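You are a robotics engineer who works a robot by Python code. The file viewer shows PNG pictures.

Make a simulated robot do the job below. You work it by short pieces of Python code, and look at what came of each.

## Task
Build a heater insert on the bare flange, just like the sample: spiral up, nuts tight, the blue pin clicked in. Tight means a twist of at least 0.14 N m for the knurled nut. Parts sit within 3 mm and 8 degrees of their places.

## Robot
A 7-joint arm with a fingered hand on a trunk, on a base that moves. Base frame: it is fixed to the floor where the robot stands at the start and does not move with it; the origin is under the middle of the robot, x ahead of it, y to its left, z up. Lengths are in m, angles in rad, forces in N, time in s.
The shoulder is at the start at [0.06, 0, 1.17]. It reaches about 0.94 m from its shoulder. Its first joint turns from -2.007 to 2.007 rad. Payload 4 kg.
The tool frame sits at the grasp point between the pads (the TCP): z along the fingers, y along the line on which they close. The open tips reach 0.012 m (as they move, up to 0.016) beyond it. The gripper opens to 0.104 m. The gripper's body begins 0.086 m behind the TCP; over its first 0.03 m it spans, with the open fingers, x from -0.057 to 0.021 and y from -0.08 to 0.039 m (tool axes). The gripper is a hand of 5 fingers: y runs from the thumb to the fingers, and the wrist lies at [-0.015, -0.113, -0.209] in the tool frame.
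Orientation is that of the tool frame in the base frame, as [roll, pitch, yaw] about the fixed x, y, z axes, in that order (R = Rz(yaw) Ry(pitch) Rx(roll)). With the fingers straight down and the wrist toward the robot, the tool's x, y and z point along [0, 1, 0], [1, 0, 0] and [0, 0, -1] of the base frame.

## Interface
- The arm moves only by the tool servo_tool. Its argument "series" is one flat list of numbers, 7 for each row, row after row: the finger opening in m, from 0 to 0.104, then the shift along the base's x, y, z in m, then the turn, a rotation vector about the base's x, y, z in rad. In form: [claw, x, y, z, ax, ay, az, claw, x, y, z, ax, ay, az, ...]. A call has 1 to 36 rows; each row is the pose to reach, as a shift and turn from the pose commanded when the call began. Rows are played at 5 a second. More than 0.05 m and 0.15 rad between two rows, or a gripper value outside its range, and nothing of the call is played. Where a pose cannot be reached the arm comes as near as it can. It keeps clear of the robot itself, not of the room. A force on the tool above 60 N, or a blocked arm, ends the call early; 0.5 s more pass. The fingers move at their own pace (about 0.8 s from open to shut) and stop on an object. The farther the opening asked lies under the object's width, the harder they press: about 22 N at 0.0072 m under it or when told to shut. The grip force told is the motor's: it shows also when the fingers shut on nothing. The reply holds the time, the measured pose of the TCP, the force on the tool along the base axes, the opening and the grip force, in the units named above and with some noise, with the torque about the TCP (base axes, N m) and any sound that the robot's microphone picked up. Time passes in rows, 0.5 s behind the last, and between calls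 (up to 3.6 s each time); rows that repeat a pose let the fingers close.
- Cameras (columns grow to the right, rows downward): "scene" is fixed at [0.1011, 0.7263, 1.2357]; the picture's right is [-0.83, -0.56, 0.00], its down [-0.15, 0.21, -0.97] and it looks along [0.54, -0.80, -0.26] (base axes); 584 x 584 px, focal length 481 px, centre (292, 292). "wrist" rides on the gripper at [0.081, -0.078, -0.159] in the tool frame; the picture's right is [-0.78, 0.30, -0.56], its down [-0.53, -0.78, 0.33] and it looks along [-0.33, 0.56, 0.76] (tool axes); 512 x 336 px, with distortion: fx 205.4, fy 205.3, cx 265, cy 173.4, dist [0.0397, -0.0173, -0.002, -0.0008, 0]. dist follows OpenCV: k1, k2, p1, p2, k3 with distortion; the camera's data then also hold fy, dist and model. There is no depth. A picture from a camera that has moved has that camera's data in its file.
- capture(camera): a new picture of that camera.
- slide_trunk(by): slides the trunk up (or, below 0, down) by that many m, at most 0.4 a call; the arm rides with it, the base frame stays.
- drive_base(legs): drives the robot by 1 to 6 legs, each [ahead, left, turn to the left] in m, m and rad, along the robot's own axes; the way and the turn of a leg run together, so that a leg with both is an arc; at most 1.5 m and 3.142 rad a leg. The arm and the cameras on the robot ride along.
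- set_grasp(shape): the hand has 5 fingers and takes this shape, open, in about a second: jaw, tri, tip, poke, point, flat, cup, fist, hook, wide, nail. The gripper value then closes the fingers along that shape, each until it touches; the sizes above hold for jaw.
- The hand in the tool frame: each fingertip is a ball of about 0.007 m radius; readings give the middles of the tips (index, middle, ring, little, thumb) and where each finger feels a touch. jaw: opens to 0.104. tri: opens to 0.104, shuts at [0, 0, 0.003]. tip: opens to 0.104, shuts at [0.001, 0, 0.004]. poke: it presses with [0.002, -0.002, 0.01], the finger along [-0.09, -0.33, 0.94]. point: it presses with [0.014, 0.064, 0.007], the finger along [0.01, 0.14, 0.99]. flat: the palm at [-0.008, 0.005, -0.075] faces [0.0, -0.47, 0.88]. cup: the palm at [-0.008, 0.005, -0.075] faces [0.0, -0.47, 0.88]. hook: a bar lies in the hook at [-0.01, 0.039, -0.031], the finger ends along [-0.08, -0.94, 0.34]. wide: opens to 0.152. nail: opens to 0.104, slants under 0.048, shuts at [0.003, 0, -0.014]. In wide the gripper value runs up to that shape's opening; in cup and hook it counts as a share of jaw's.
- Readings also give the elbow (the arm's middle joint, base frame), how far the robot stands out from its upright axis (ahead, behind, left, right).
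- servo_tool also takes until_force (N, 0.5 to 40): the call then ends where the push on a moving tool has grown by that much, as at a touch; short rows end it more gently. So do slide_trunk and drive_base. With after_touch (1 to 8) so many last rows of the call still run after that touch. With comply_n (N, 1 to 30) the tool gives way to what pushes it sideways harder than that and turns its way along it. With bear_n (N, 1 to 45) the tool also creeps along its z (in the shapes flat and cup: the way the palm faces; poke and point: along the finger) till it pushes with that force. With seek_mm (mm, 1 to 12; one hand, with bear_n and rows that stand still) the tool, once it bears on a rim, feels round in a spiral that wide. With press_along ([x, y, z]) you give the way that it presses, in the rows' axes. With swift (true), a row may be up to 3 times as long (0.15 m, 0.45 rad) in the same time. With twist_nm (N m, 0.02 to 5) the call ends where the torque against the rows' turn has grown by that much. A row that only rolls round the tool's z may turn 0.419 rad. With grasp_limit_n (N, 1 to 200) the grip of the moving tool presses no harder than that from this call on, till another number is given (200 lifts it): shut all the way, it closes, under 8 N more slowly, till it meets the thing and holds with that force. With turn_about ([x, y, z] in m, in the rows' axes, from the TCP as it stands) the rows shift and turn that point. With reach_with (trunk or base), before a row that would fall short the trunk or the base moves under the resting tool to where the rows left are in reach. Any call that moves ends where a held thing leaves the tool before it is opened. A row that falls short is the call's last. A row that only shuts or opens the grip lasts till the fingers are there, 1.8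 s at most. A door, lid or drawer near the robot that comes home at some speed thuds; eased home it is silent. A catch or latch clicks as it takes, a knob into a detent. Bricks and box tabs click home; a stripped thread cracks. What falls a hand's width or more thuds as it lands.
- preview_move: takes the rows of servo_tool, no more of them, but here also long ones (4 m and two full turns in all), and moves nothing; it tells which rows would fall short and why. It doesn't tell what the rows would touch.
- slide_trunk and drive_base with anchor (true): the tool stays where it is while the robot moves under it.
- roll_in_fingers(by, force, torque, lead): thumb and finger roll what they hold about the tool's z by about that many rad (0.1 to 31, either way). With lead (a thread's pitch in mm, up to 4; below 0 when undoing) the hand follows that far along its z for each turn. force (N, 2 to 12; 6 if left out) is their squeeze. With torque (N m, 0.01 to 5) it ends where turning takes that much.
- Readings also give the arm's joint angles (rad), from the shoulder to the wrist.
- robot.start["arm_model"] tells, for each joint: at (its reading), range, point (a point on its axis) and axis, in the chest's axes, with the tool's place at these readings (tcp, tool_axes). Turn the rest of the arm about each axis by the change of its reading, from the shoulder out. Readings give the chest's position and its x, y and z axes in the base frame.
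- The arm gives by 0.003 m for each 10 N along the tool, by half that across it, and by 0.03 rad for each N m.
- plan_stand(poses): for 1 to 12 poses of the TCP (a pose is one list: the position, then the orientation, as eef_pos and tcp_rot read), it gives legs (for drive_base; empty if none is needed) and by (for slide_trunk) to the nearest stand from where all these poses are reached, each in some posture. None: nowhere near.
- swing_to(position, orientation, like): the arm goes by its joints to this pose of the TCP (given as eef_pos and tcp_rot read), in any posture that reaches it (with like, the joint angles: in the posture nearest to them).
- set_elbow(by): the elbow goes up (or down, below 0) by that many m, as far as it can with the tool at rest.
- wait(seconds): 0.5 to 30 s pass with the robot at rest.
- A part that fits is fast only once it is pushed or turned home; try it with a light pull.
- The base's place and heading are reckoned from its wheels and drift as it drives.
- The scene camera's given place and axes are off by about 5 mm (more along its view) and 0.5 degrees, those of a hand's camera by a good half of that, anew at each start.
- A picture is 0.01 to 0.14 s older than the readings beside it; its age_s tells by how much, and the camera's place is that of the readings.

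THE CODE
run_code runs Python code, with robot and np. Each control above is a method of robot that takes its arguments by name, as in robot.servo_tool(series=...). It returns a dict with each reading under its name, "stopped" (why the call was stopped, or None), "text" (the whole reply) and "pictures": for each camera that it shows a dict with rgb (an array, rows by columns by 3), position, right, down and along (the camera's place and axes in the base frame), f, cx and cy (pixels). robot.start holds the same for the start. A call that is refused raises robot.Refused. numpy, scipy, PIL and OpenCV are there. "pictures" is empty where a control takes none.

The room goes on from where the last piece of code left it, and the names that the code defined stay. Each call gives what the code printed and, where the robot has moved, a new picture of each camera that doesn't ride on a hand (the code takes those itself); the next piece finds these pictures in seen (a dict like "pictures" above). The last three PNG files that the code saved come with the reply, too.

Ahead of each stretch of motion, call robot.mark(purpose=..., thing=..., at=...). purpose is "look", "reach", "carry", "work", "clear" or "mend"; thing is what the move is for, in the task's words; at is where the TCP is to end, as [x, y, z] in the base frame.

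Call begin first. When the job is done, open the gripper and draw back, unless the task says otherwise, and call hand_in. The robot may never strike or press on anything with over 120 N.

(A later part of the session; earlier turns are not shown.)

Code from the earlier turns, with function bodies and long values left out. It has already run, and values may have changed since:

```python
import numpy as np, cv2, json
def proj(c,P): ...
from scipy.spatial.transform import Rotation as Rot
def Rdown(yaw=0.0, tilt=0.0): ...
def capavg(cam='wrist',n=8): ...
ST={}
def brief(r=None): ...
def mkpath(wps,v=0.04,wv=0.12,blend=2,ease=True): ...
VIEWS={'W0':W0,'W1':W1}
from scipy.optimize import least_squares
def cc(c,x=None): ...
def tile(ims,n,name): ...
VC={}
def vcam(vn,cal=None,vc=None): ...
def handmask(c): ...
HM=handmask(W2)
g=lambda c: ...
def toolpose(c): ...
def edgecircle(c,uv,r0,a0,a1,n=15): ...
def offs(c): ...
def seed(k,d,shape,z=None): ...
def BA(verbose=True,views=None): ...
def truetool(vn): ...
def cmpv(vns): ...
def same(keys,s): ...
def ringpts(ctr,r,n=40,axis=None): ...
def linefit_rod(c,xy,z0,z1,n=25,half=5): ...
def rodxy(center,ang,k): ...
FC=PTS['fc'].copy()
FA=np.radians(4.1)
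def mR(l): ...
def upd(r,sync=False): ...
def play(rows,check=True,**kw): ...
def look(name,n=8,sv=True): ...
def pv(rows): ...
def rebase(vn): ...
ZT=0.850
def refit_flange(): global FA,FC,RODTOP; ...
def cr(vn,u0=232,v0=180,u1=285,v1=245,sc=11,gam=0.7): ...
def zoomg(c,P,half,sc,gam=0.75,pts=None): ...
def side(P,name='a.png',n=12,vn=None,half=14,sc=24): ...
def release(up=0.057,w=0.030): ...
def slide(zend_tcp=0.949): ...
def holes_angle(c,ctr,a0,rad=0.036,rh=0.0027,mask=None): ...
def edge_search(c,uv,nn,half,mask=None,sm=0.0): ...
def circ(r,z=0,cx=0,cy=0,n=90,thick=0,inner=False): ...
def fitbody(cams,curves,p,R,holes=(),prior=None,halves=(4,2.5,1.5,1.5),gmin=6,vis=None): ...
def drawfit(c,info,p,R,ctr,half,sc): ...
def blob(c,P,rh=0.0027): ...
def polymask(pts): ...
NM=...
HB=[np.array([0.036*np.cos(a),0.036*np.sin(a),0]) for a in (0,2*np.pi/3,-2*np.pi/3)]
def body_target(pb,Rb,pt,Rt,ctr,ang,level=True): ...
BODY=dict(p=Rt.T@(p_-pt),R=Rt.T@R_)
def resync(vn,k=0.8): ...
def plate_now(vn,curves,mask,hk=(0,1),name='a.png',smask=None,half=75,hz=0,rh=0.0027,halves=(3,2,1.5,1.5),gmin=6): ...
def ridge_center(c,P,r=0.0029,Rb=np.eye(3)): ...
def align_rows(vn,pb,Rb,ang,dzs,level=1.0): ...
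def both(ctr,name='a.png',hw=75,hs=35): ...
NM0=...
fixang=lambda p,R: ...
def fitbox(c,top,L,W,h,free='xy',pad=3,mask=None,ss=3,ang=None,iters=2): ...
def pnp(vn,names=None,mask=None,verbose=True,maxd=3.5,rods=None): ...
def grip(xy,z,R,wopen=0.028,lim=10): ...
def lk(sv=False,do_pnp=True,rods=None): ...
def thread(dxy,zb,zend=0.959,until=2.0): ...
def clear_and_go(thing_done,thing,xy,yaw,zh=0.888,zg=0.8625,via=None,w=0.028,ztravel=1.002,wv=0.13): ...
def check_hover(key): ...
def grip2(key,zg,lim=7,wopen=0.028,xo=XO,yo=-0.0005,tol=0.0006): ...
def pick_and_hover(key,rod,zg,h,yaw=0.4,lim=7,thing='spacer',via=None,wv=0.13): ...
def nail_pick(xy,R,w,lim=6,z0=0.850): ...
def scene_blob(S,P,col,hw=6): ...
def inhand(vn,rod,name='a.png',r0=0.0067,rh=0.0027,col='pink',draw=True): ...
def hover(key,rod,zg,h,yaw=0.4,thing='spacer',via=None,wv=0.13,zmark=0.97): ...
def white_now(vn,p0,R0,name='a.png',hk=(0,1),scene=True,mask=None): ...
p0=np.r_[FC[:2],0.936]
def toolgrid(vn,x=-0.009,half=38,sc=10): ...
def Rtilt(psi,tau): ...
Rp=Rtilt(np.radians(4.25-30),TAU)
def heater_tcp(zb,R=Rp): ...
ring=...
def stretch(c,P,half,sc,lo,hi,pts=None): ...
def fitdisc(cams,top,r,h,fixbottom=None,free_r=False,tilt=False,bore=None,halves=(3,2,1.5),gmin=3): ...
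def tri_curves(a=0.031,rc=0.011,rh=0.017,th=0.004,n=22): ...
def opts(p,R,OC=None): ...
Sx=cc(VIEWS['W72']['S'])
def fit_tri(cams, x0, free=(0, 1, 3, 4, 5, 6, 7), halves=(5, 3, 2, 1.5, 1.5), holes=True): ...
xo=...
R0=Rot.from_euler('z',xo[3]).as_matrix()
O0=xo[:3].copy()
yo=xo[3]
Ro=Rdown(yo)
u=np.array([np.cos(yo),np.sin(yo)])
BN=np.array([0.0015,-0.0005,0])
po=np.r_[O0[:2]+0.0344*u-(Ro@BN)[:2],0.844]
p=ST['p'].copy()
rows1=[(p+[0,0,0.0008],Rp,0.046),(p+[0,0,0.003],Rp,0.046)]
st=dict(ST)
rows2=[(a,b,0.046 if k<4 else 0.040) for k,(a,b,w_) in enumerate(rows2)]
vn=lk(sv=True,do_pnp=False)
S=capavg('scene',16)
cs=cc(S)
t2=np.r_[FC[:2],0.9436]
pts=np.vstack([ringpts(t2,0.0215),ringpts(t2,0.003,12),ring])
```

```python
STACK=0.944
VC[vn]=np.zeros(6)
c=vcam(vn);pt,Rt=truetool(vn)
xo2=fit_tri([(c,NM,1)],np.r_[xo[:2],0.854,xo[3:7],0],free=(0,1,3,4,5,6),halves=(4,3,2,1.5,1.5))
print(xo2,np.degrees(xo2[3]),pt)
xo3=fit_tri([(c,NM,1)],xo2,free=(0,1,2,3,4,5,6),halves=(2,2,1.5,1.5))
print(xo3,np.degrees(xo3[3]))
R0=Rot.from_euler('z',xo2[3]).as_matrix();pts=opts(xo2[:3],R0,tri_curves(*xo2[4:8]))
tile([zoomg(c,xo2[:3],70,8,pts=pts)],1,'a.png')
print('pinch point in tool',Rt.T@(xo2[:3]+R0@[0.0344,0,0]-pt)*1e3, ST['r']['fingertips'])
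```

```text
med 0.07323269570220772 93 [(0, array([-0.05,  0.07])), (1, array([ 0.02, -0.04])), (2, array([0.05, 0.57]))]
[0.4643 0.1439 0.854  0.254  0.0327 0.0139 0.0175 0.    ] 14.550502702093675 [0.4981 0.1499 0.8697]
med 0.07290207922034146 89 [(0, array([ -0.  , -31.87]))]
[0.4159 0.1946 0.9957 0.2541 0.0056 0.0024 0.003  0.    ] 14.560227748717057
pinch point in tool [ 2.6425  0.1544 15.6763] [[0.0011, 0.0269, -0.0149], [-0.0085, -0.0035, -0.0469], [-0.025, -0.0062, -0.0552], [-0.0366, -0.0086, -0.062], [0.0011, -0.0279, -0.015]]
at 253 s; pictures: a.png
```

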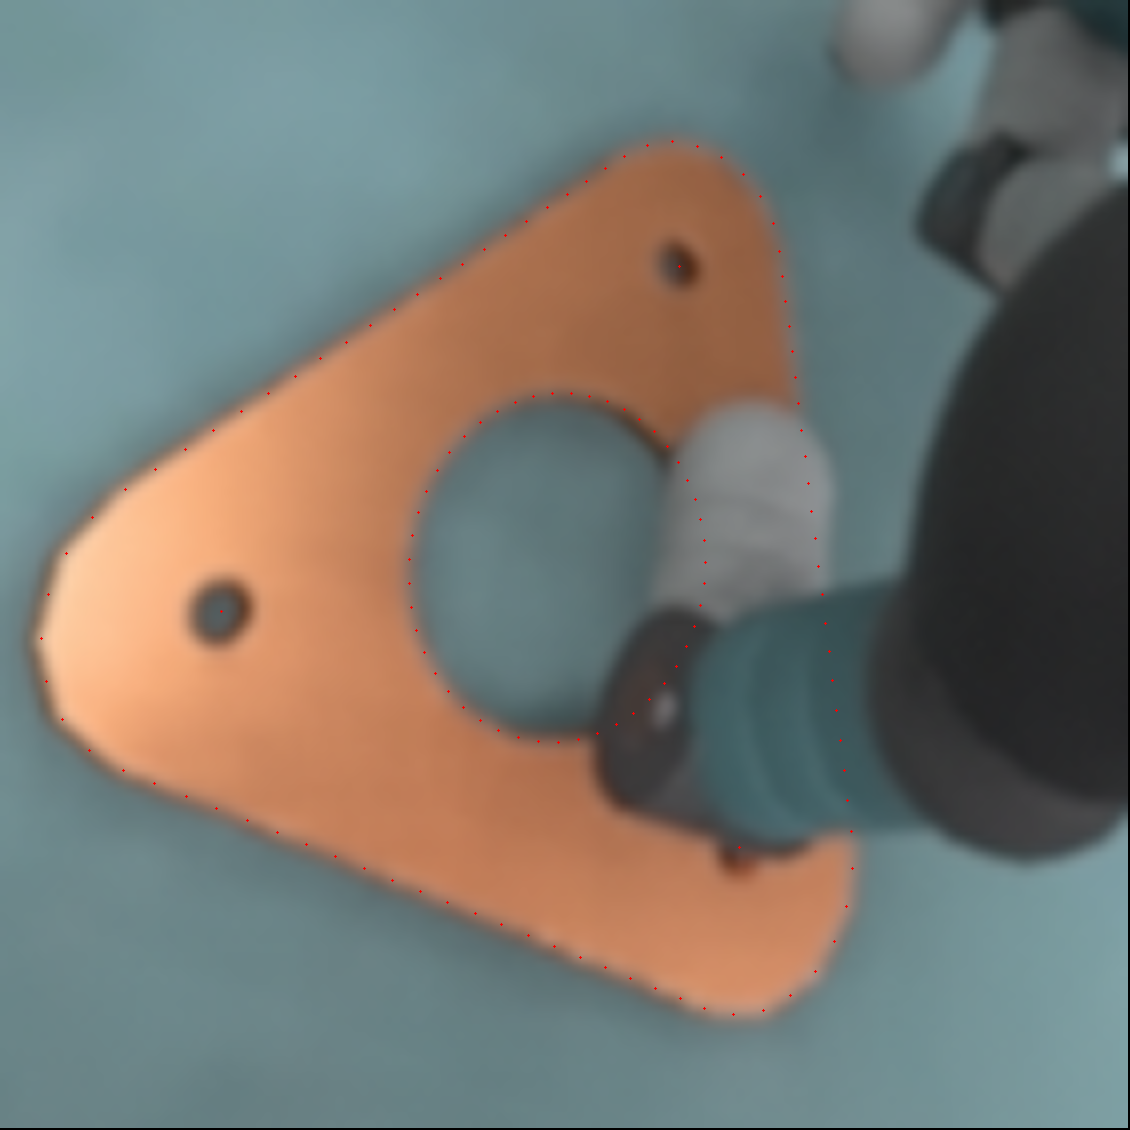

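```python
xy=ST['p'][:2]+(Ro@[0.0009,0.0005,0])[:2]
r=nail_pick(xy,Ro,0.040,lim=8,z0=0.850)
robot.mark(purpose='carry',thing='orange triangle plate',at=[0.7415,-0.052,0.95])
p=ST['p'].copy()
r=play([(p+[0,0,z],Ro,0.0) for z in (0.004,0.010,0.018,0.026)])
print(r['fingertips'],r['touch'])
vn=lk(sv=True,do_pnp=False)
c=vcam(vn);pt,Rt=truetool(vn);S=capavg('scene',12);cs=cc(S);VIEWS[vn]['S']=S
p0=xo2[:3]+[0,0,ST['mp'][2]-0.8445];pts=opts(p0,R0)
tile([zoomg(c,p0,75,5,pts=pts),zoomg(cs,p0+[0.01,0,0.01],38,10,pts=pts)],2,'a.png')
```

```text
t 254.5 p [0.4974, 0.1515, 0.8503] yaw 0.261 z [ 0.0047  0.0002 -1.    ] F [0.1, 0.0, -0.4] T [-0.01, -0.03, 0.02] w 0.0404 g 0.0 stop None ["joints allow a turn about the tool's z of: [5.76, -1.92]"]
   read-cmd [-0.7 -0.4  0.3] q [-1.562, 1.41, -0.983, 2.417, 2.691, 0.932, -1.588] chest z 1.1712
t 256.5 p [0.4967, 0.1518, 0.8432] yaw 0.262 z [ 0.0047  0.0002 -1.    ] F [0.6, 0.4, 1.5] T [0.0, 0.0, 0.03] w 0.0407 g 0.1 stop stopped in row 8: the force on the tool changed by as much as was asked; the commanded pose now lies on the row's line, as far along as the tool got ['touch: [[0.0047, 0.0247, -0.0069], -, -, -, [-0.0015, -0.0518, -0.0118]]', "joints allow a turn about the tool's z of: [5.76, -1.92]", "stopped in row 8: the force on the tool changed by as much as was asked; the commanded pose now lies on the row's line, as far along as the tool got"]
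   read-cmd [0. 0. 0.] q [-1.559, 1.431, -0.965, 2.407, 2.714, 0.937, -1.59] chest z 1.1711
t 258.5 p [0.4965, 0.1514, 0.8434] yaw 0.259 z [ 0.0073  0.0019 -1.    ] F [1.5, -0.2, 4.4] T [0.0, 0.07, -0.01] w 0.0298 g 8.5 stop None ['mean force: [0.09, 0.4, 3.5]', 'touch: [[0.0017, 0.017, -0.0099], -, -, -, [0.0, -0.017, -0.0097]]', "joints allow a turn about the tool's z of: [5.76, -1.92]"]
   read-cmd [0. 0. 0.] q [-1.559, 1.431, -0.965, 2.407, 2.717, 0.937, -1.588] chest z 1.1712
[[0.0018, 0.0222, -0.0143], [-0.0089, -0.0031, -0.0568], [-0.025, -0.0063, -0.0636], [-0.0355, -0.007, -0.0681], [0.0015, -0.0231, -0.0153]]
t 260.1 p [0.4975, 0.1506, 0.868] yaw 0.261 z [ 0.0073  0.002  -1.    ] F [0.2, 0.1, 0.0] T [0.0, 0.0, 0.02] w 0.0104 g 0.0 stop stopped in row 4: the held thing left the tool; the commanded pose is now the measured one ["joints allow a turn about the tool's z of: [5.76, -1.92]", 'stopped in row 4: the held thing left the tool; the commanded pose is now the measured one']
   read-cmd [0. 0. 0.] q [-1.571, 1.356, -1.031, 2.442, 2.625, 0.923, -1.581] chest z 1.1712
Traceback (most recent call last):
  File "code131", line 6, in <module>
    print(r['fingertips'],r['touch'])
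                          ~^^^^^^^^^
KeyError: 'touch'
at 260 s; pictures: scene
```

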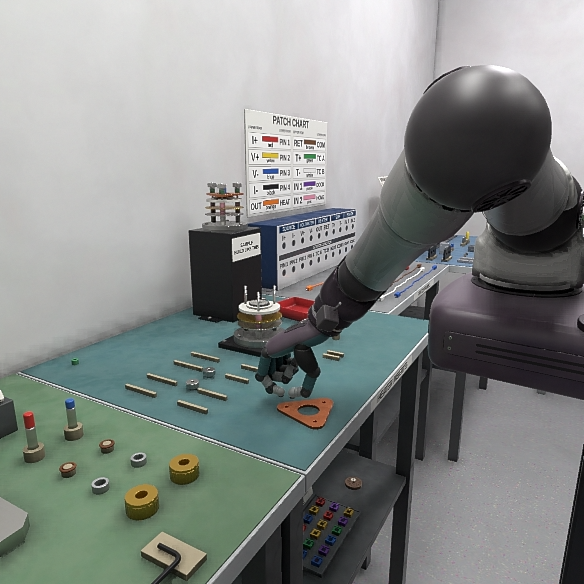

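```python
print(r['text'])
vn=lk(sv=True,do_pnp=False)
c=vcam(vn);pt,Rt=truetool(vn);S=capavg('scene',12);cs=cc(S);VIEWS[vn]['S']=S
p0=xo2[:3];pts=opts(p0,R0)
tile([zoomg(c,p0,75,5,pts=pts),zoomg(cs,p0+[0.01,0,0.01],38,10,pts=pts)],2,'a.png')
```

```text
time_s: 260.1
eef_pos: [0.4975, 0.1506, 0.868]
tcp_rot: [3.134, 0.0, 1.832]
wrist_force: [0.2, 0.1, 0.0]
wrist_torque: [0.0, 0.0, 0.02]
gripper_width: 0.0104
grasp_force: 0.0
shape: nail
fingertips: [[0.0042, 0.0114, -0.0126], [-0.0094, -0.0041, -0.0484], [-0.0251, -0.0067, -0.0571], [-0.0361, -0.0082, -0.0617], [0.0022, -0.0138, -0.0153]]
joint angles: [-1.571, 1.356, -1.031, 2.442, 2.625, 0.923, -1.581]
elbow: [0.1965, 0.3419, 1.2475]
joints allow a turn about the tool's z of: [5.76, -1.92]
trunk travel left (down, up): [-0.752, 0.238]
robot x, y, heading: [0.1359, -0.0012, 0.004]
stands out: [0.414, 0.276, 0.422, 0.276]
chest position: [0.1366, 0.0007, 1.1712]
chest axes: [[1.0, 0.0003, -0.0005], [-0.0003, 1.0, -0.0019], [0.0005, 0.0019, 1.0]]
stopped in row 4: the held thing left the tool; the commanded pose is now the measured one
at 260 s; pictures: w.png, a.png
```

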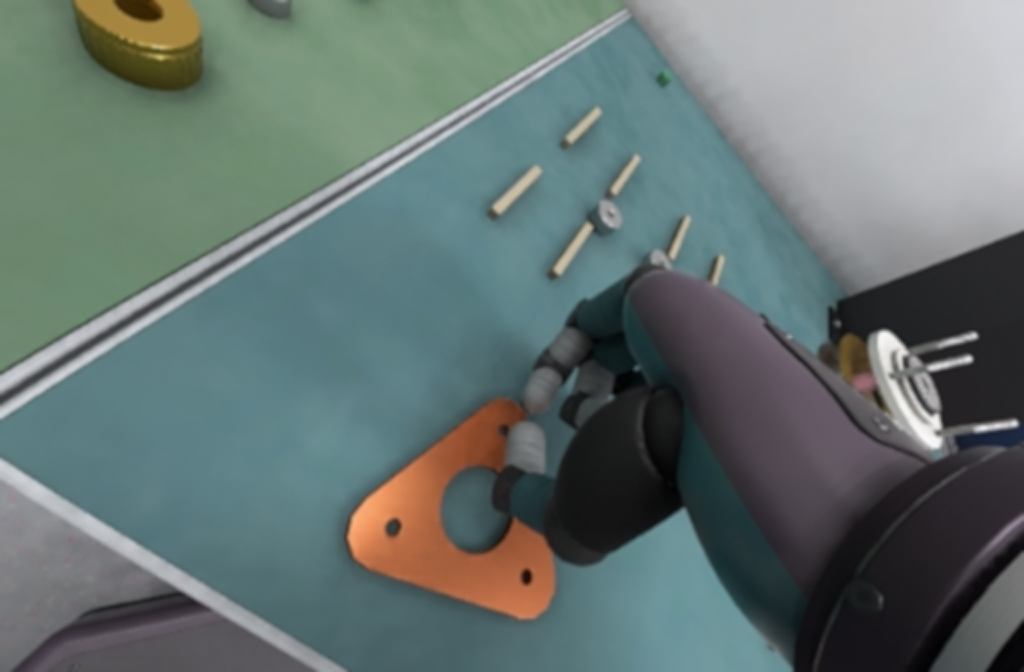

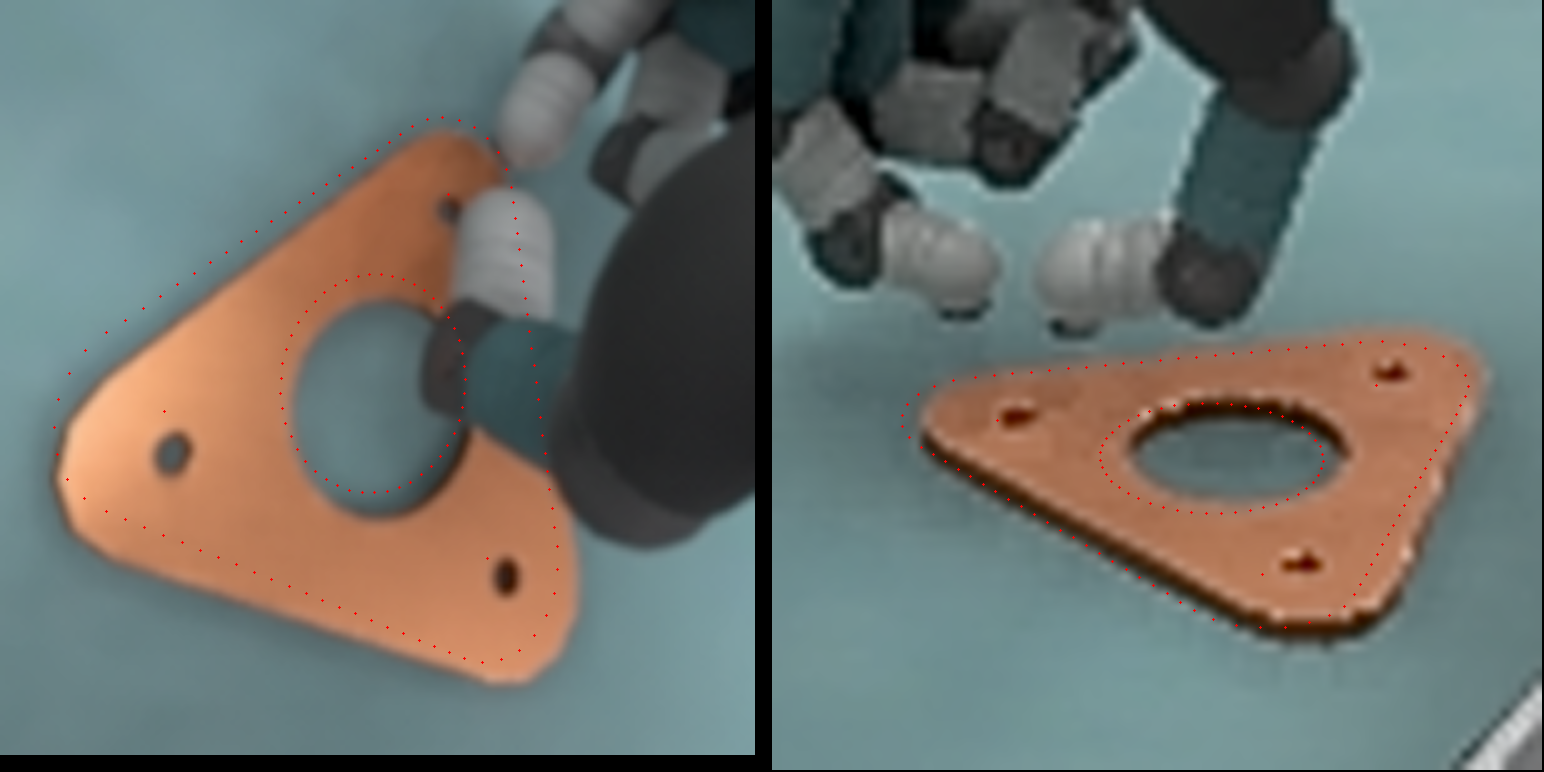

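```python
xo2=fit_tri([(c,NM0,1)],np.r_[xo2[:2]+[-0.0035,-0.002],0.854,xo2[3]+0.05,xo2[4:7],0],free=(0,1,3),halves=(5,4,3,2,1.5,1.5),holes=False)
print(xo2,np.degrees(xo2[3]),pt,ST['p'])
R0=Rot.from_euler('z',xo2[3]).as_matrix();pts=opts(xo2[:3],R0)
tile([zoomg(c,xo2[:3],75,5,pts=pts),zoomg(cs,xo2[:3]+[0.01,0,0.01],38,10,pts=pts)],2,'a.png')
```

```text
med 0.1343150499572184 72 []
[0.4621 0.1399 0.854  0.3064 0.0327 0.0139 0.0175 0.    ] 17.552773101075744 [0.4973 0.1506 0.868 ] [0.4975 0.1506 0.868 ]
at 260 s; pictures: a.png
```

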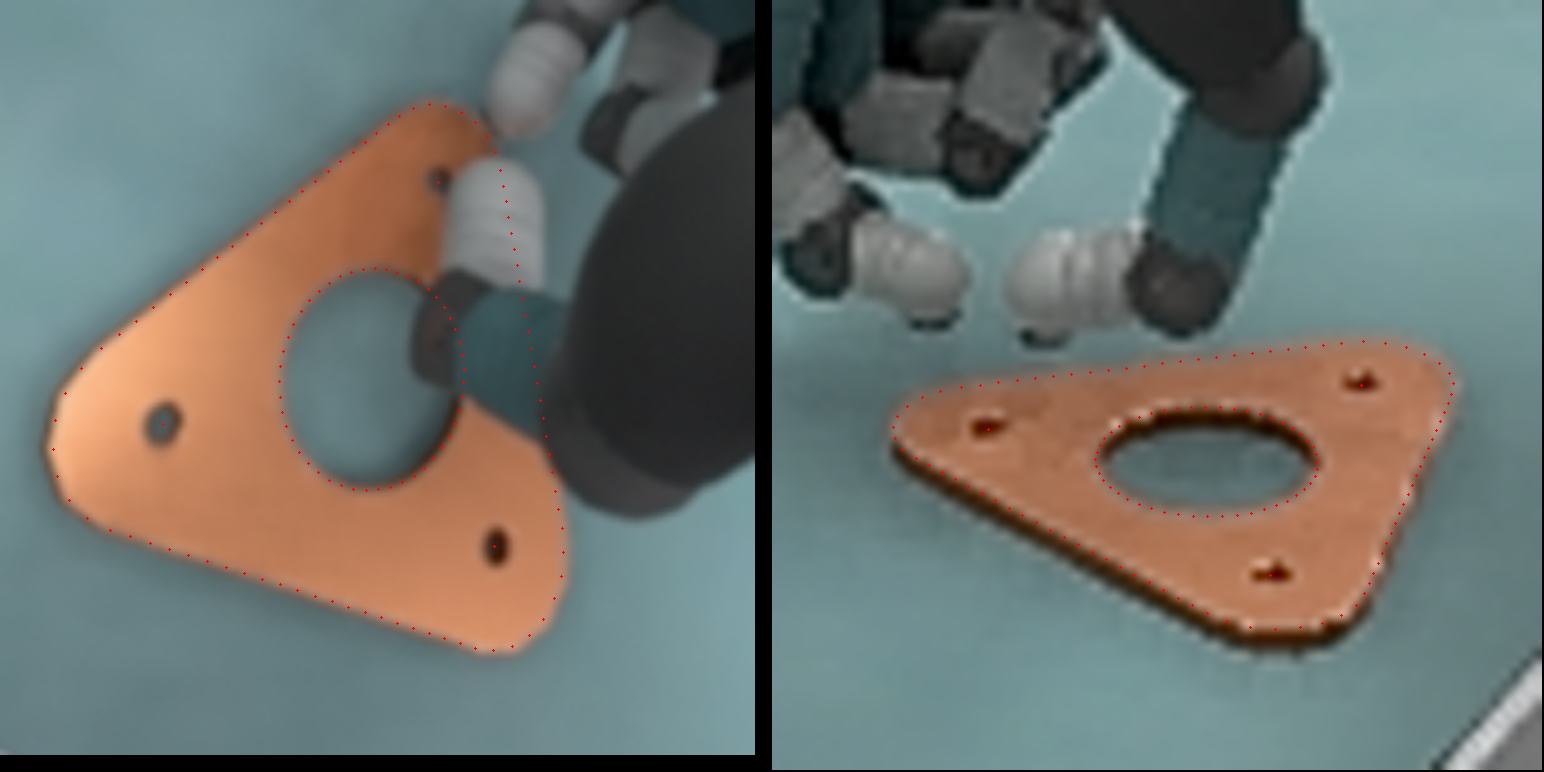

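```python
yo=xo2[3];Ro=Rdown(yo);u=np.array([np.cos(yo),np.sin(yo)])
po=np.r_[xo2[:2]+0.0344*u-(Ro@np.array([0.0015,-0.0005,0]))[:2],0.844]
robot.mark(purpose='mend',thing='orange triangle plate',at=[float(x) for x in po])
ST['w']=0.0104
play([(np.r_[0.6*po[:2]+0.4*ST['p'][:2],0.865],Ro,0.038),(np.r_[po[:2],0.859],Ro,0.038),(np.r_[po[:2],0.853],Ro,0.038),(np.r_[po[:2],0.849],Ro,0.038)])
p=ST['p'].copy();print(ST['r']['fingertips'])
r=play([(p+[0,0,-0.0015*k],Ro,0.038) for k in range(1,9)],until_force=3);ST['p'][:2]=p[:2];p=ST['p'].copy()
r=play([(p,Ro,0.0)]*4,grasp_limit_n=20,bear_n=3);ST['p'][:2]=p[:2];ST['p'][2]-=0.002;print(r['fingertips'])
vn=lk(do_pnp=False);c=vcam(vn);S=capavg('scene',16);cs=cc(S);VIEWS[vn]['S']=S
tile([zoomg(c,xo2[:3]+[0.02,0,0],60,6,pts=pts),zoomg(cs,po+[0,0,0.012],24,16)],2,'a.png')
```

```text
t 261.8 p [0.4941, 0.1483, 0.8487] yaw 0.308 z [ 0.0056  0.0007 -1.    ] F [-0.4, -0.3, 0.5] T [-0.01, -0.02, -0.01] w 0.0377 g 0.0 stop None ["joints allow a turn about the tool's z of: [5.76, -1.745]"]
   read-cmd [-1.7 -0.7 -0.3] q [-1.548, 1.435, -0.984, 2.423, 2.695, 0.997, -1.63] chest z 1.1712
[[0.0024, 0.026, -0.0138], [-0.0091, -0.0046, -0.0478], [-0.0256, -0.0071, -0.0549], [-0.0361, -0.0082, -0.0617], [0.002, -0.0264, -0.0146]]
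t 263.6 p [0.4953, 0.1486, 0.844] yaw 0.308 z [ 0.005   0.0026 -1.    ] F [0.6, 0.7, 2.3] T [0.02, 0.0, -0.01] w 0.0377 g 0.0 stop stopped in row 6: the force on the tool changed by as much as was asked; the commanded pose now lies on the row's line, as far along as the tool got ['touch: [[0.0054, 0.0222, -0.0062], -, -, -, [-0.0019, -0.0524, -0.0119]]', "joints allow a turn about the tool's z of: [5.76, -1.745]", "stopped in row 6: the force on the tool changed by as much as was asked; the commanded pose now lies on the row's line, as far along as the tool got"]
   read-cmd [0. 0. 0.] q [-1.543, 1.45, -0.972, 2.416, 2.714, 1.0, -1.632] chest z 1.1712
t 265.3 p [0.4943, 0.1491, 0.8429] yaw 0.308 z [ 0.0053  0.0017 -1.    ] F [-0.4, 0.2, 4.6] T [0.01, -0.02, -0.05] w 0.0292 g 9.7 stop None ['mean force: [0.06, 0.24, 3.06]', 'touch: [[0.003, 0.0176, -0.0103], -, -, -, [0.0, -0.017, -0.0091]]', "joints allow a turn about the tool's z of: [5.76, -1.745]"]
   read-cmd [0. 0. 0.] q [-1.545, 1.452, -0.97, 2.416, 2.716, 1.0, -1.632] chest z 1.1712
[[0.0024, 0.0214, -0.0139], [-0.0094, -0.0024, -0.0517], [-0.0245, -0.0073, -0.06], [-0.0358, -0.0068, -0.0661], [0.0024, -0.0225, -0.0152]]
at 265 s; pictures: scene, a.png
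```

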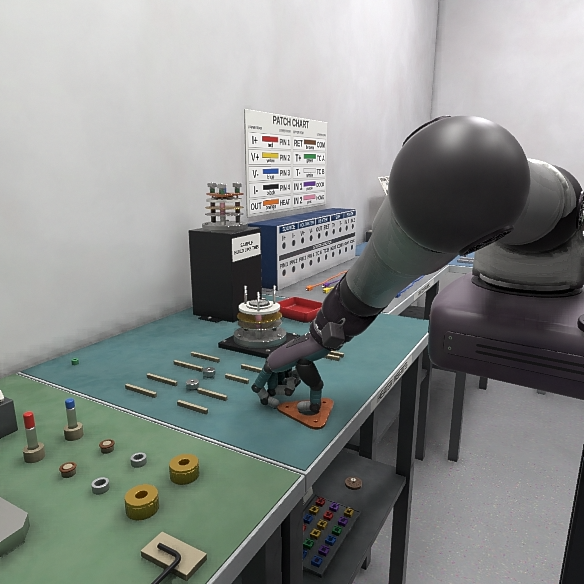

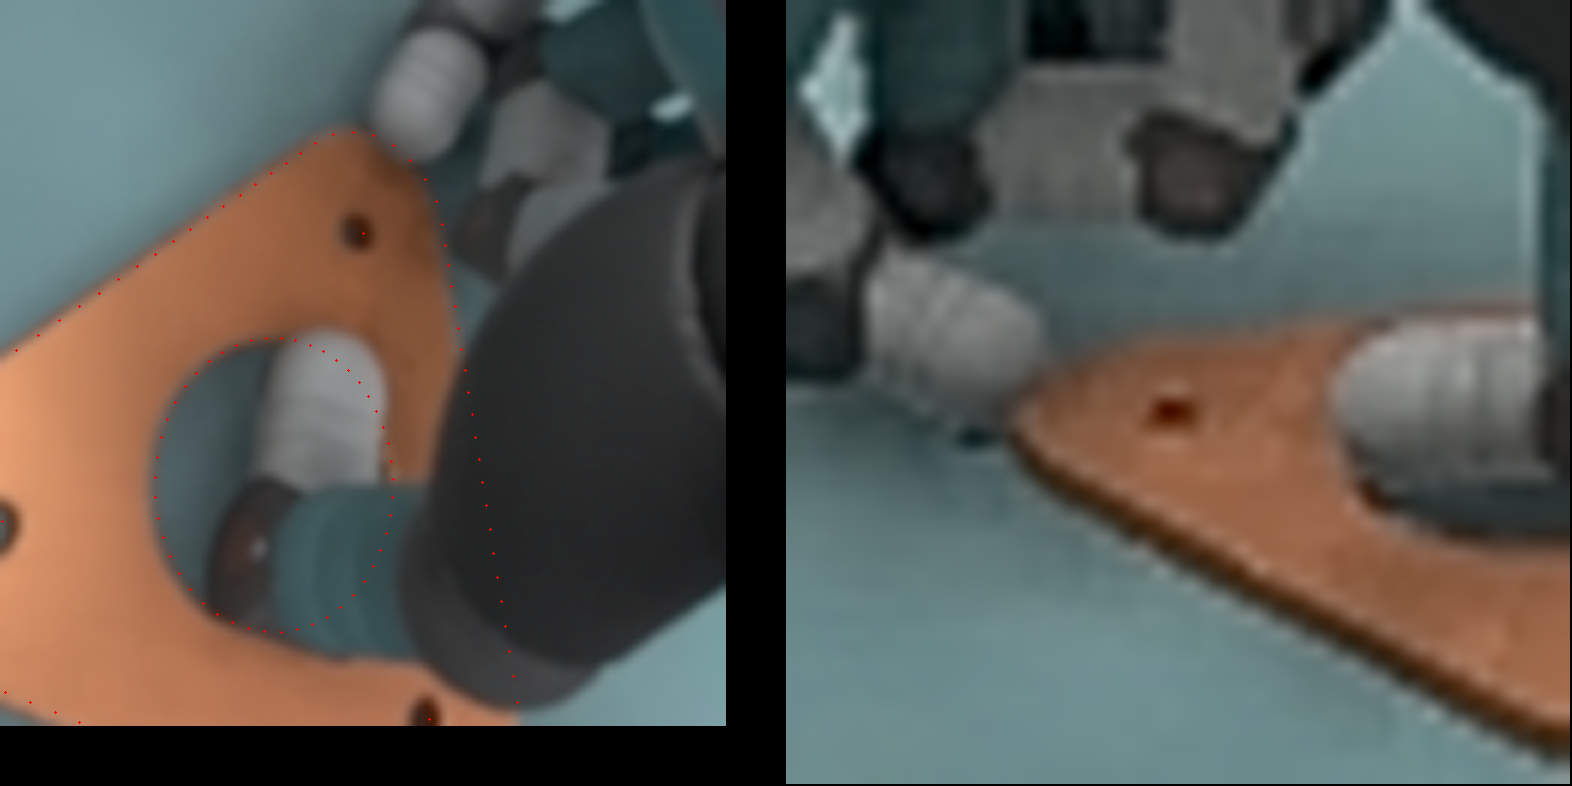

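```python
p=ST['p'].copy()
r=play([(p+[0,0,z],Ro,0.0) for z in (0.0008,0.0016,0.0016,0.0016)],grasp_limit_n=20)
print(r['fingertips'],r.get('touch'),r.get('mean force'))
```

```text
t 266.2 p [0.4953, 0.1498, 0.8445] yaw 0.308 z [ 0.0053  0.0017 -1.    ] F [-0.5, -0.5, 0.6] T [0.03, -0.01, 0.0] w 0.028 g 15.9 stop None ['mean force: [-0.53, -0.13, 0.84]', 'touch: [[0.0025, 0.0173, -0.0088], -, -, -, [-0.0007, -0.019, -0.0084]]', "joints allow a turn about the tool's z of: [5.76, -1.745]"]
   read-cmd [-0.5  0.8  2. ] q [-1.546, 1.447, -0.974, 2.416, 2.71, 0.995, -1.63] chest z 1.1711
[[0.0024, 0.0214, -0.0139], [-0.0097, -0.0031, -0.0545], [-0.0248, -0.0061, -0.0631], [-0.0371, -0.0065, -0.0674], [0.0024, -0.0231, -0.0136]] [[0.0025, 0.0173, -0.0088], None, None, None, [-0.0007, -0.019, -0.0084]] [-0.53, -0.13, 0.84]
at 266 s; pictures: scene
```

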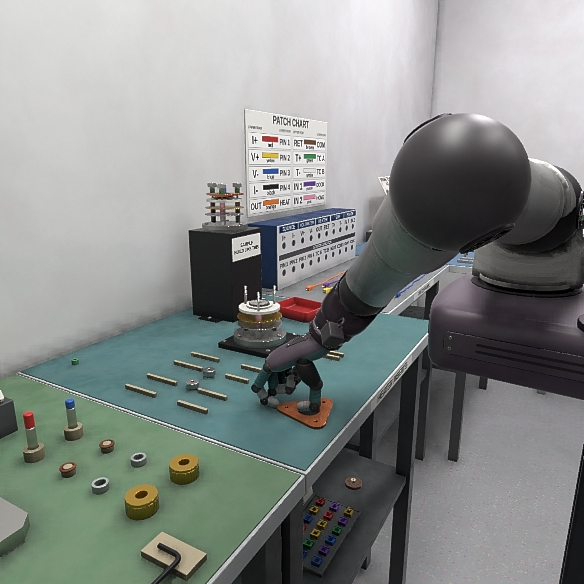

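```python
ST['p'][2]=0.8440
p=ST['p'].copy()
robot.mark(purpose='carry',thing='orange triangle plate',at=[0.7415,-0.052,0.95])
r=play([(p+[0,0,z],Ro,0.0) for z in (0.0005,0.0012,0.0022,0.0035,0.005,0.0065,0.0065,0.0065)],grasp_limit_n=20)
print(r['fingertips'],r.get('touch'),r.get('mean force'))
vn=lk(do_pnp=False);c=vcam(vn);S=capavg('scene',16);cs=cc(S);VIEWS[vn]['S']=S
p0=xo2[:3]+[0,0,0.005];pts=opts(p0,R0)
tile([zoomg(c,p0,75,5,pts=pts),zoomg(cs,p0+[0.01,0,0.01],38,10,pts=pts)],2,'a.png')
```

```text
t 268.4 p [0.496, 0.1502, 0.8512] yaw 0.311 z [ 0.0072  0.0023 -1.    ] F [0.3, 0.2, -1.7] T [0.01, -0.02, -0.03] w 0.0264 g 19.7 stop None ['mean force: [-0.05, 0.03, -1.74]', 'touch: [[0.0044, 0.0162, -0.0077], -, -, -, [0.0023, -0.018, -0.0068]]', "joints allow a turn about the tool's z of: [5.76, -1.745]"]
   read-cmd [0.2 1.2 0.7] q [-1.55, 1.428, -0.991, 2.426, 2.69, 0.995, -1.628] chest z 1.1712
[[0.0033, 0.02, -0.0125], [-0.0088, -0.0023, -0.0578], [-0.0251, -0.004, -0.066], [-0.0372, -0.0052, -0.07], [0.0024, -0.0231, -0.0136]] [[0.0044, 0.0162, -0.0077], None, None, None, [0.0023, -0.018, -0.0068]] [-0.05, 0.03, -1.74]
at 268 s; pictures: scene, a.png
```

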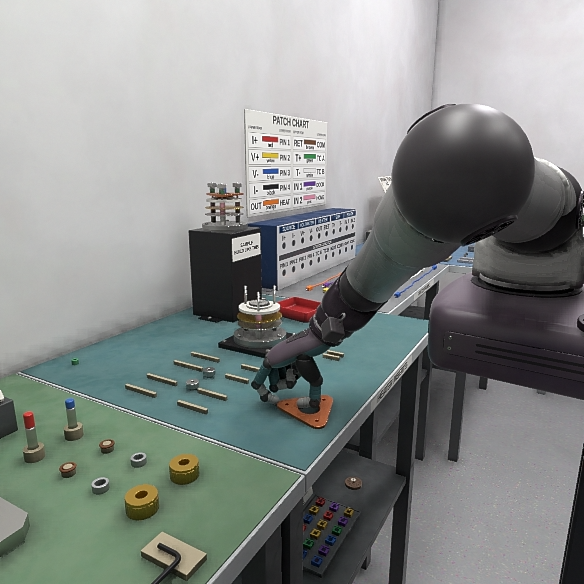

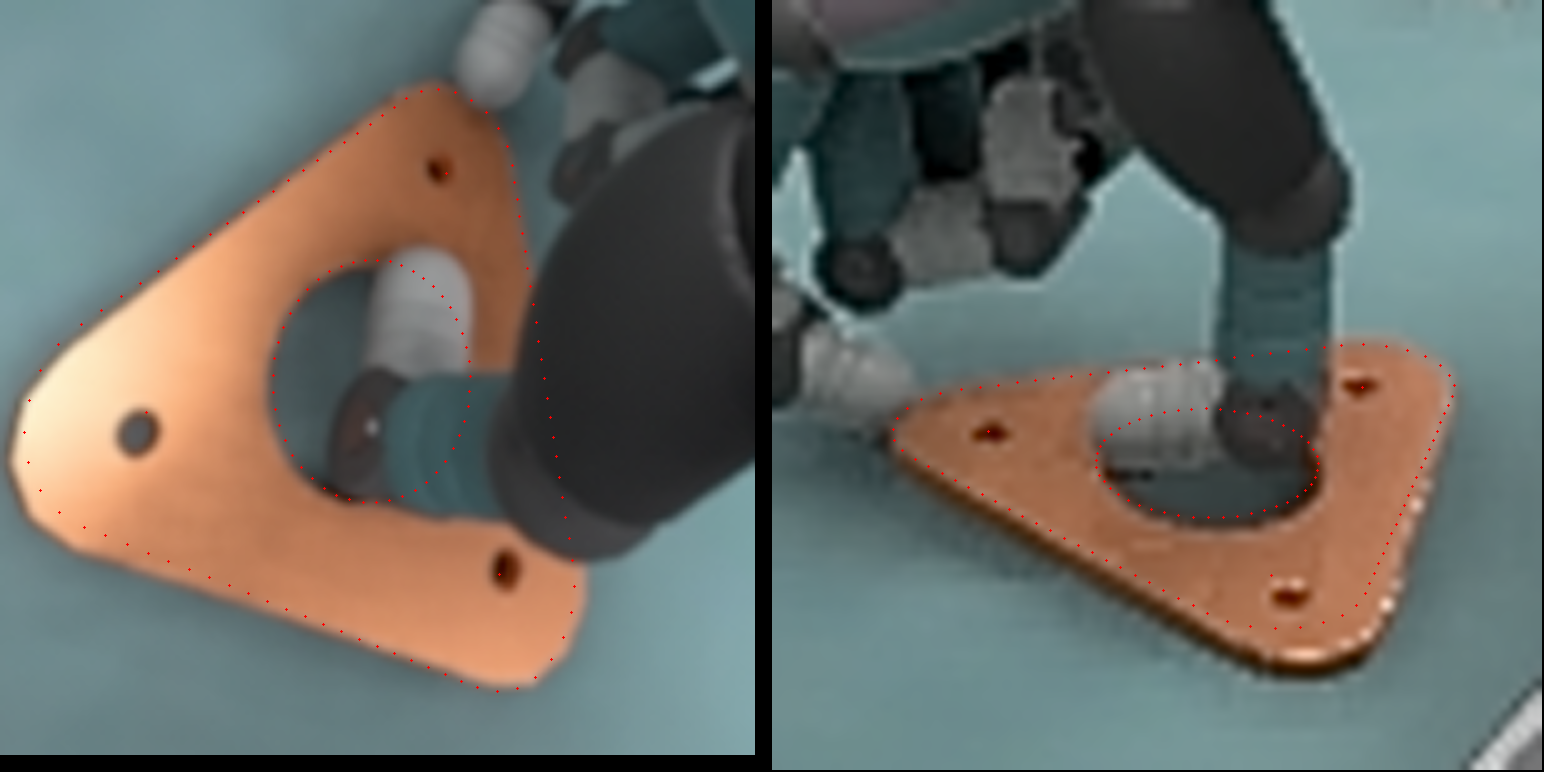

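```python
OC=tri_curves(0.0327,0.0139,0.0175,0.0)
def orange_now(vn,p0,R0,hk=(0,1,2),mask=None,halves=(4,3,2,1.5,1.5),name='a.png',use_scene=False):
    c=vcam(vn);pt,Rt=truetool(vn);mask=NM if mask is None else mask
    if 'S' not in VIEWS[vn]: VIEWS[vn]['S']=capavg('scene',12)
    cs=cc(VIEWS[vn]['S'])
    p_,R_,info=fitbody([(c,mask,1)],OC,p0,R0,halves=halves[:3],gmin=6)
    hs=[(0,HB[k],blob(c,p_+R_@HB[k],0.0027)[0]) for k in hk]
    p_,R_,info=fitbody([(c,mask,1)],OC,p_,R_,holes=hs,halves=halves[3:],gmin=6)
    ang=np.arctan2(R_[1,0],R_[0,0]);da=(FA-ang+np.pi/3)%(2*np.pi/3)-np.pi/3
    print(vn,p_,'normal',R_[:,2],'turn needed %.2f deg'%np.degrees(da),'tool',(Rt.T@(p_-pt)*1e3).round(2),'to centre',((FC[:2]-p_[:2])*1e3).round(2),'sd',(info['sd']*1e3).round(2))
    print('   ',[(len(r_),round(float(np.median(r_)),2),round(float(np.std(r_)),2)) for r_ in info['res'] if len(r_)],[(proj(c,R_@b+p_)[0]-uv).round(2) for _,b,uv in hs])
    print('    edges in tool',[(Rt.T@(p_+R_@b-pt)*1e3).round(1) for b in ([0.0175,0,0],[0.0511,0,0])],'hole z',[round(float((p_+R_@b)[2]),4) for b in HB])
    tile([drawfit(c,info,p_,R_,p_,75,5),zoomg(cs,p_,38,10,pts=opts(p_,R_))],2,name)
    return p_,R_,ang+da
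p_,R_,ang=orange_now(vn,p0+[0,0.001,-0.001],R0)
```

```text
W84 [0.4615 0.1397 0.8585] normal [-0.0648  0.028   0.9975] turn needed -16.41 deg tool [  1.46 -35.7   -7.88] to centre [ 245.68 -194.07] sd [0.05 0.06 0.17 4.49 4.08 0.93]
    [(58, -0.05, 0.13), (21, -0.06, 0.21)] [array([ 0.51, -0.03]), array([-0.09, -0.02]), array([0.15, 0.06])]
    edges in tool [array([  2.4, -18.2,  -8.7]), array([  4.1,  15.3, -10.2])] hole z [0.8604, 0.8561, 0.8592]
at 268 s; pictures: a.png
```

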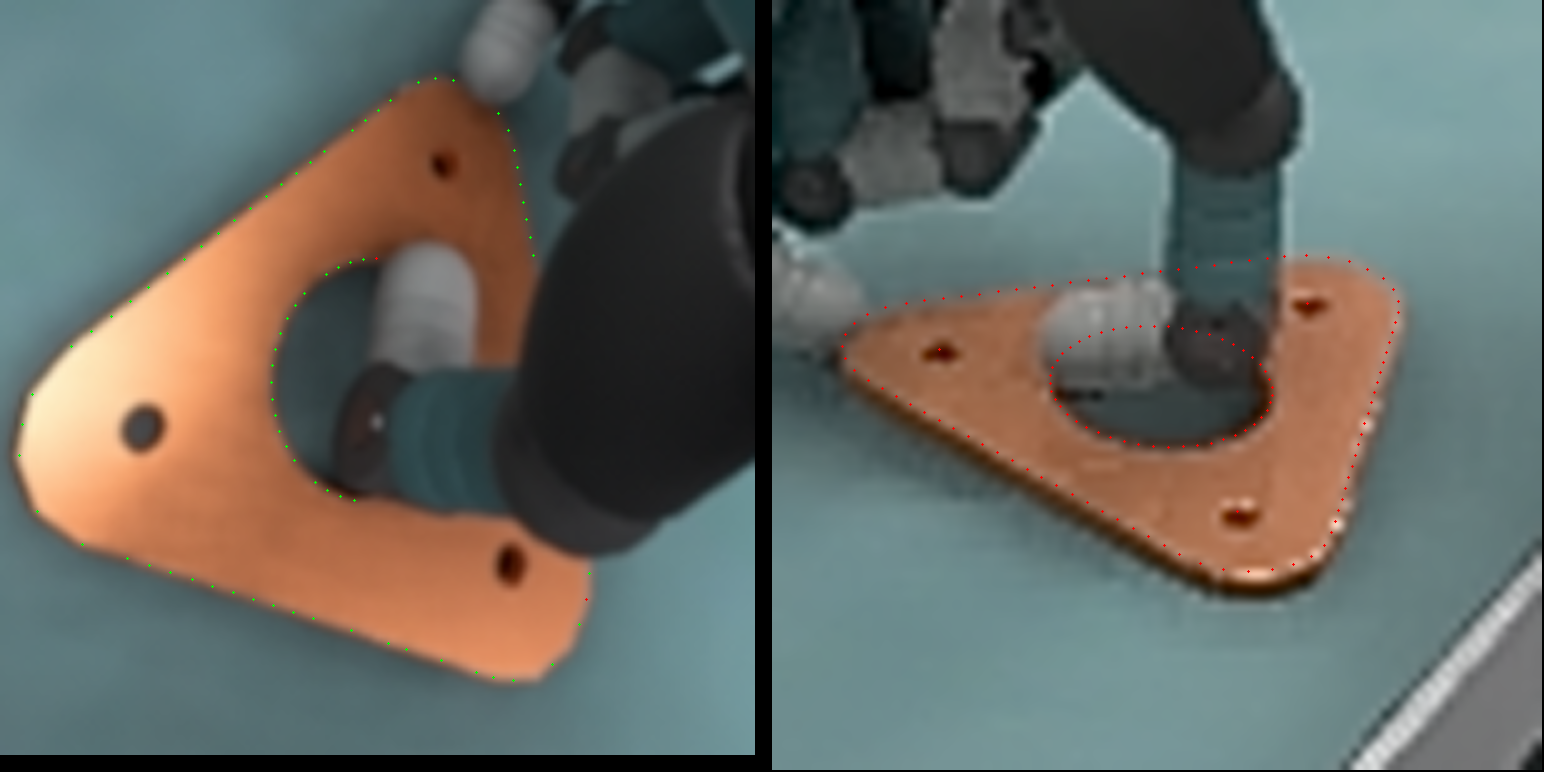

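```python
pt,Rt=truetool(vn);BODY.update(p=Rt.T@(p_-pt),R=Rt.T@R_)
p=ST['p'].copy()
r=play([(p+[0,0,z],Ro,0.0) for z in (0.001,0.003,0.005,0.007,0.007,0.007)])
print(r['fingertips'],r.get('touch'),r.get('mean force'))
vn=lk(do_pnp=False);pt,Rt=truetool(vn)
p_,R_,ang=orange_now(vn,pt+Rt@BODY['p'],Rt@BODY['R'])
print(Rt.T@R_[:,2],BODY['R'][:,2])
```

```text
t 269.7 p [0.4956, 0.1485, 0.8566] yaw 0.311 z [ 0.0078  0.0004 -1.    ] F [-0.9, 0.3, -1.8] T [0.01, -0.08, 0.01] w 0.0264 g 20.2 stop None ['mean force: [-0.02, 0.1, -1.64]', 'touch: [[0.0055, 0.016, -0.0069], -, -, -, [0.0026, -0.0176, -0.0069]]', "joints allow a turn about the tool's z of: [5.76, -1.745]"]
   read-cmd [-0.2 -0.5 -0.9] q [-1.552, 1.41, -1.011, 2.436, 2.665, 0.993, -1.627] chest z 1.1712
[[0.0033, 0.02, -0.0125], [-0.0088, -0.0023, -0.0578], [-0.0251, -0.004, -0.066], [-0.0372, -0.0052, -0.07], [0.0024, -0.0231, -0.0136]] [[0.0055, 0.016, -0.0069], None, None, None, [0.0026, -0.0176, -0.0069]] [-0.02, 0.1, -1.64]
W85 [0.461  0.1391 0.8651] normal [-0.0507  0.0301  0.9983] turn needed -17.05 deg tool [  1.54 -35.72  -8.12] to centre [ 246.21 -193.41] sd [0.05 0.07 0.2  3.7  3.89 1.02]
    [(55, 0.02, 0.17), (17, -0.09, 0.23)] [array([0.08, 0.16]), array([-0.01,  0.04]), array([ 0.04, -0.04])]
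    edges in tool [array([  2.6, -18.3,  -8.7]), array([ 4.7, 15.3, -9.7])] hole z [0.8664, 0.863, 0.8659]
[ 0.0427 -0.0339 -0.9985] [ 0.0459 -0.0479 -0.9978]
at 270 s; pictures: scene, a.png
```

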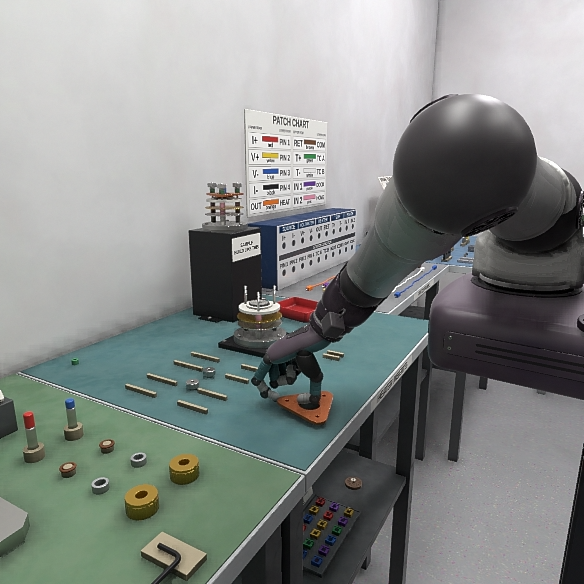

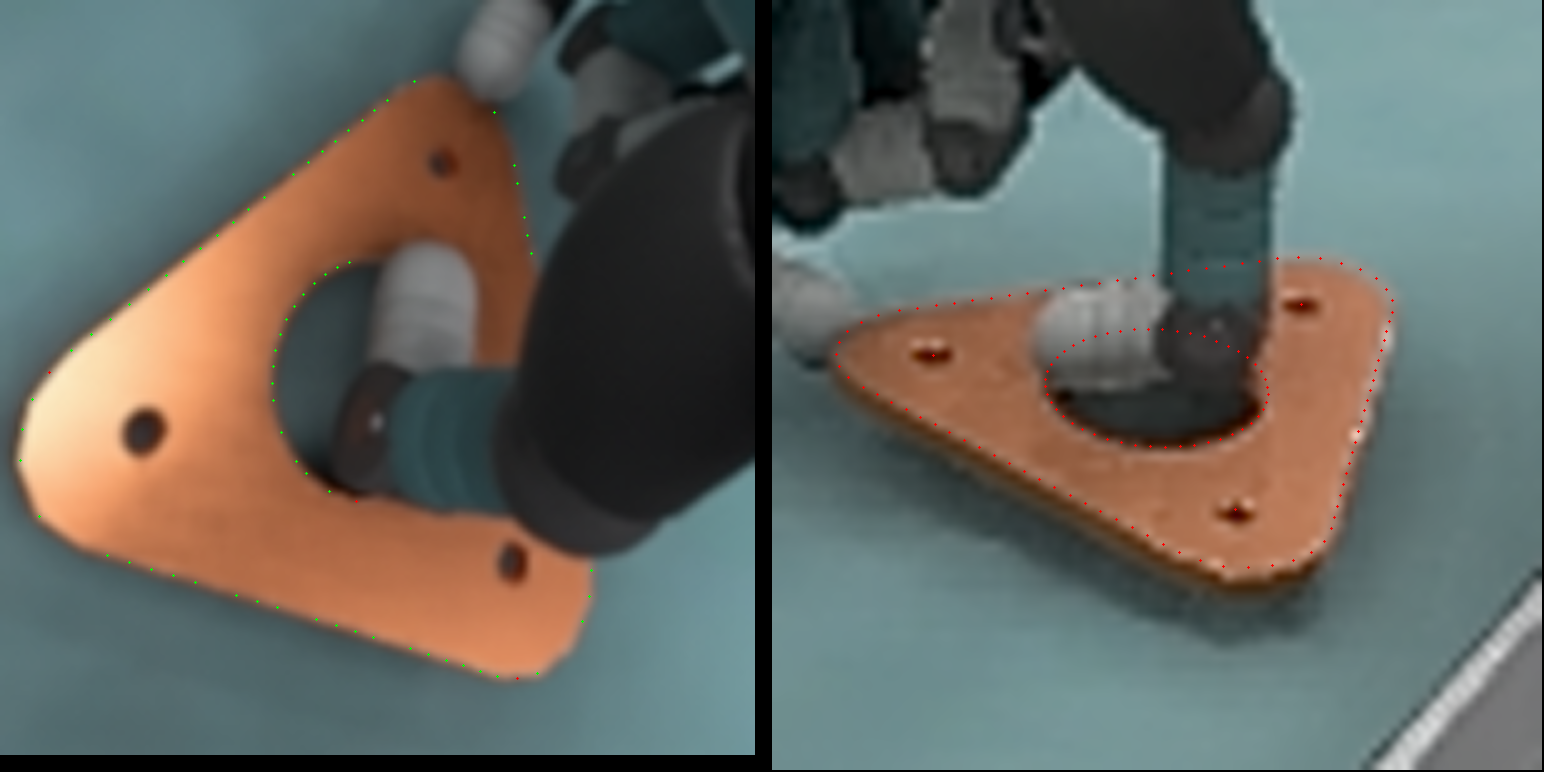

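```python
pt,Rt=truetool(vn);BODY.update(p=Rt.T@(p_-pt),R=Rt.T@R_);v_old=vn
r=upd(robot.wait(seconds=1.5));brief(r)
vn=lk(do_pnp=False);pt,Rt=truetool(vn)
p_,R_,ang=orange_now(vn,pt+Rt@BODY['p'],Rt@BODY['R'])
print(Rt.T@R_[:,2],BODY['R'][:,2])
for v_ in ('W84',v_old,vn):
    c=vcam(v_);pt_,Rt_=truetool(v_);print(v_,[blob(c,pt_+Rt_@(BODY['p']+BODY['R']@b),0.0027)[0].round(2) for b in HB])
```

```text
t 271.2 p [0.4957, 0.1486, 0.8566] yaw 0.311 z [ 0.0078  0.0004 -1.    ] F [0.7, -0.2, -1.9] T [0.03, -0.07, -0.02] w 0.0264 g 19.7 stop None ['mean force: [0.04, -0.13, -1.83]', 'touch: [[0.0055, 0.0162, -0.0066], -, -, -, [0.0012, -0.0178, -0.0072]]']
W86 [0.461  0.1392 0.8651] normal [-0.0513  0.0274  0.9983] turn needed -17.09 deg tool [  1.58 -35.72  -8.22] to centre [ 246.14 -193.53] sd [0.05 0.07 0.19 3.4  3.71 1.06]
    [(57, 0.02, 0.18), (19, -0.03, 0.23)] [array([0.12, 0.12]), array([0.01, 0.02]), array([ 0.03, -0.08])]
    edges in tool [array([  2.7, -18.3,  -8.8]), array([ 4.8, 15.3, -9.9])] hole z [0.8665, 0.8631, 0.8658]
[ 0.0404 -0.0352 -0.9986] [ 0.0427 -0.0339 -0.9985]
W84 [array([262.22, 207.53]), array([202.24, 260.14]), array([275.6 , 287.43])]
W85 [array([262.05, 207.16]), array([202.36, 260.66]), array([276.21, 287.14])]
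W86 [array([262.05, 207.13]), array([202.36, 260.67]), array([276.21, 287.13])]
at 271 s; pictures: scene, a.png
```

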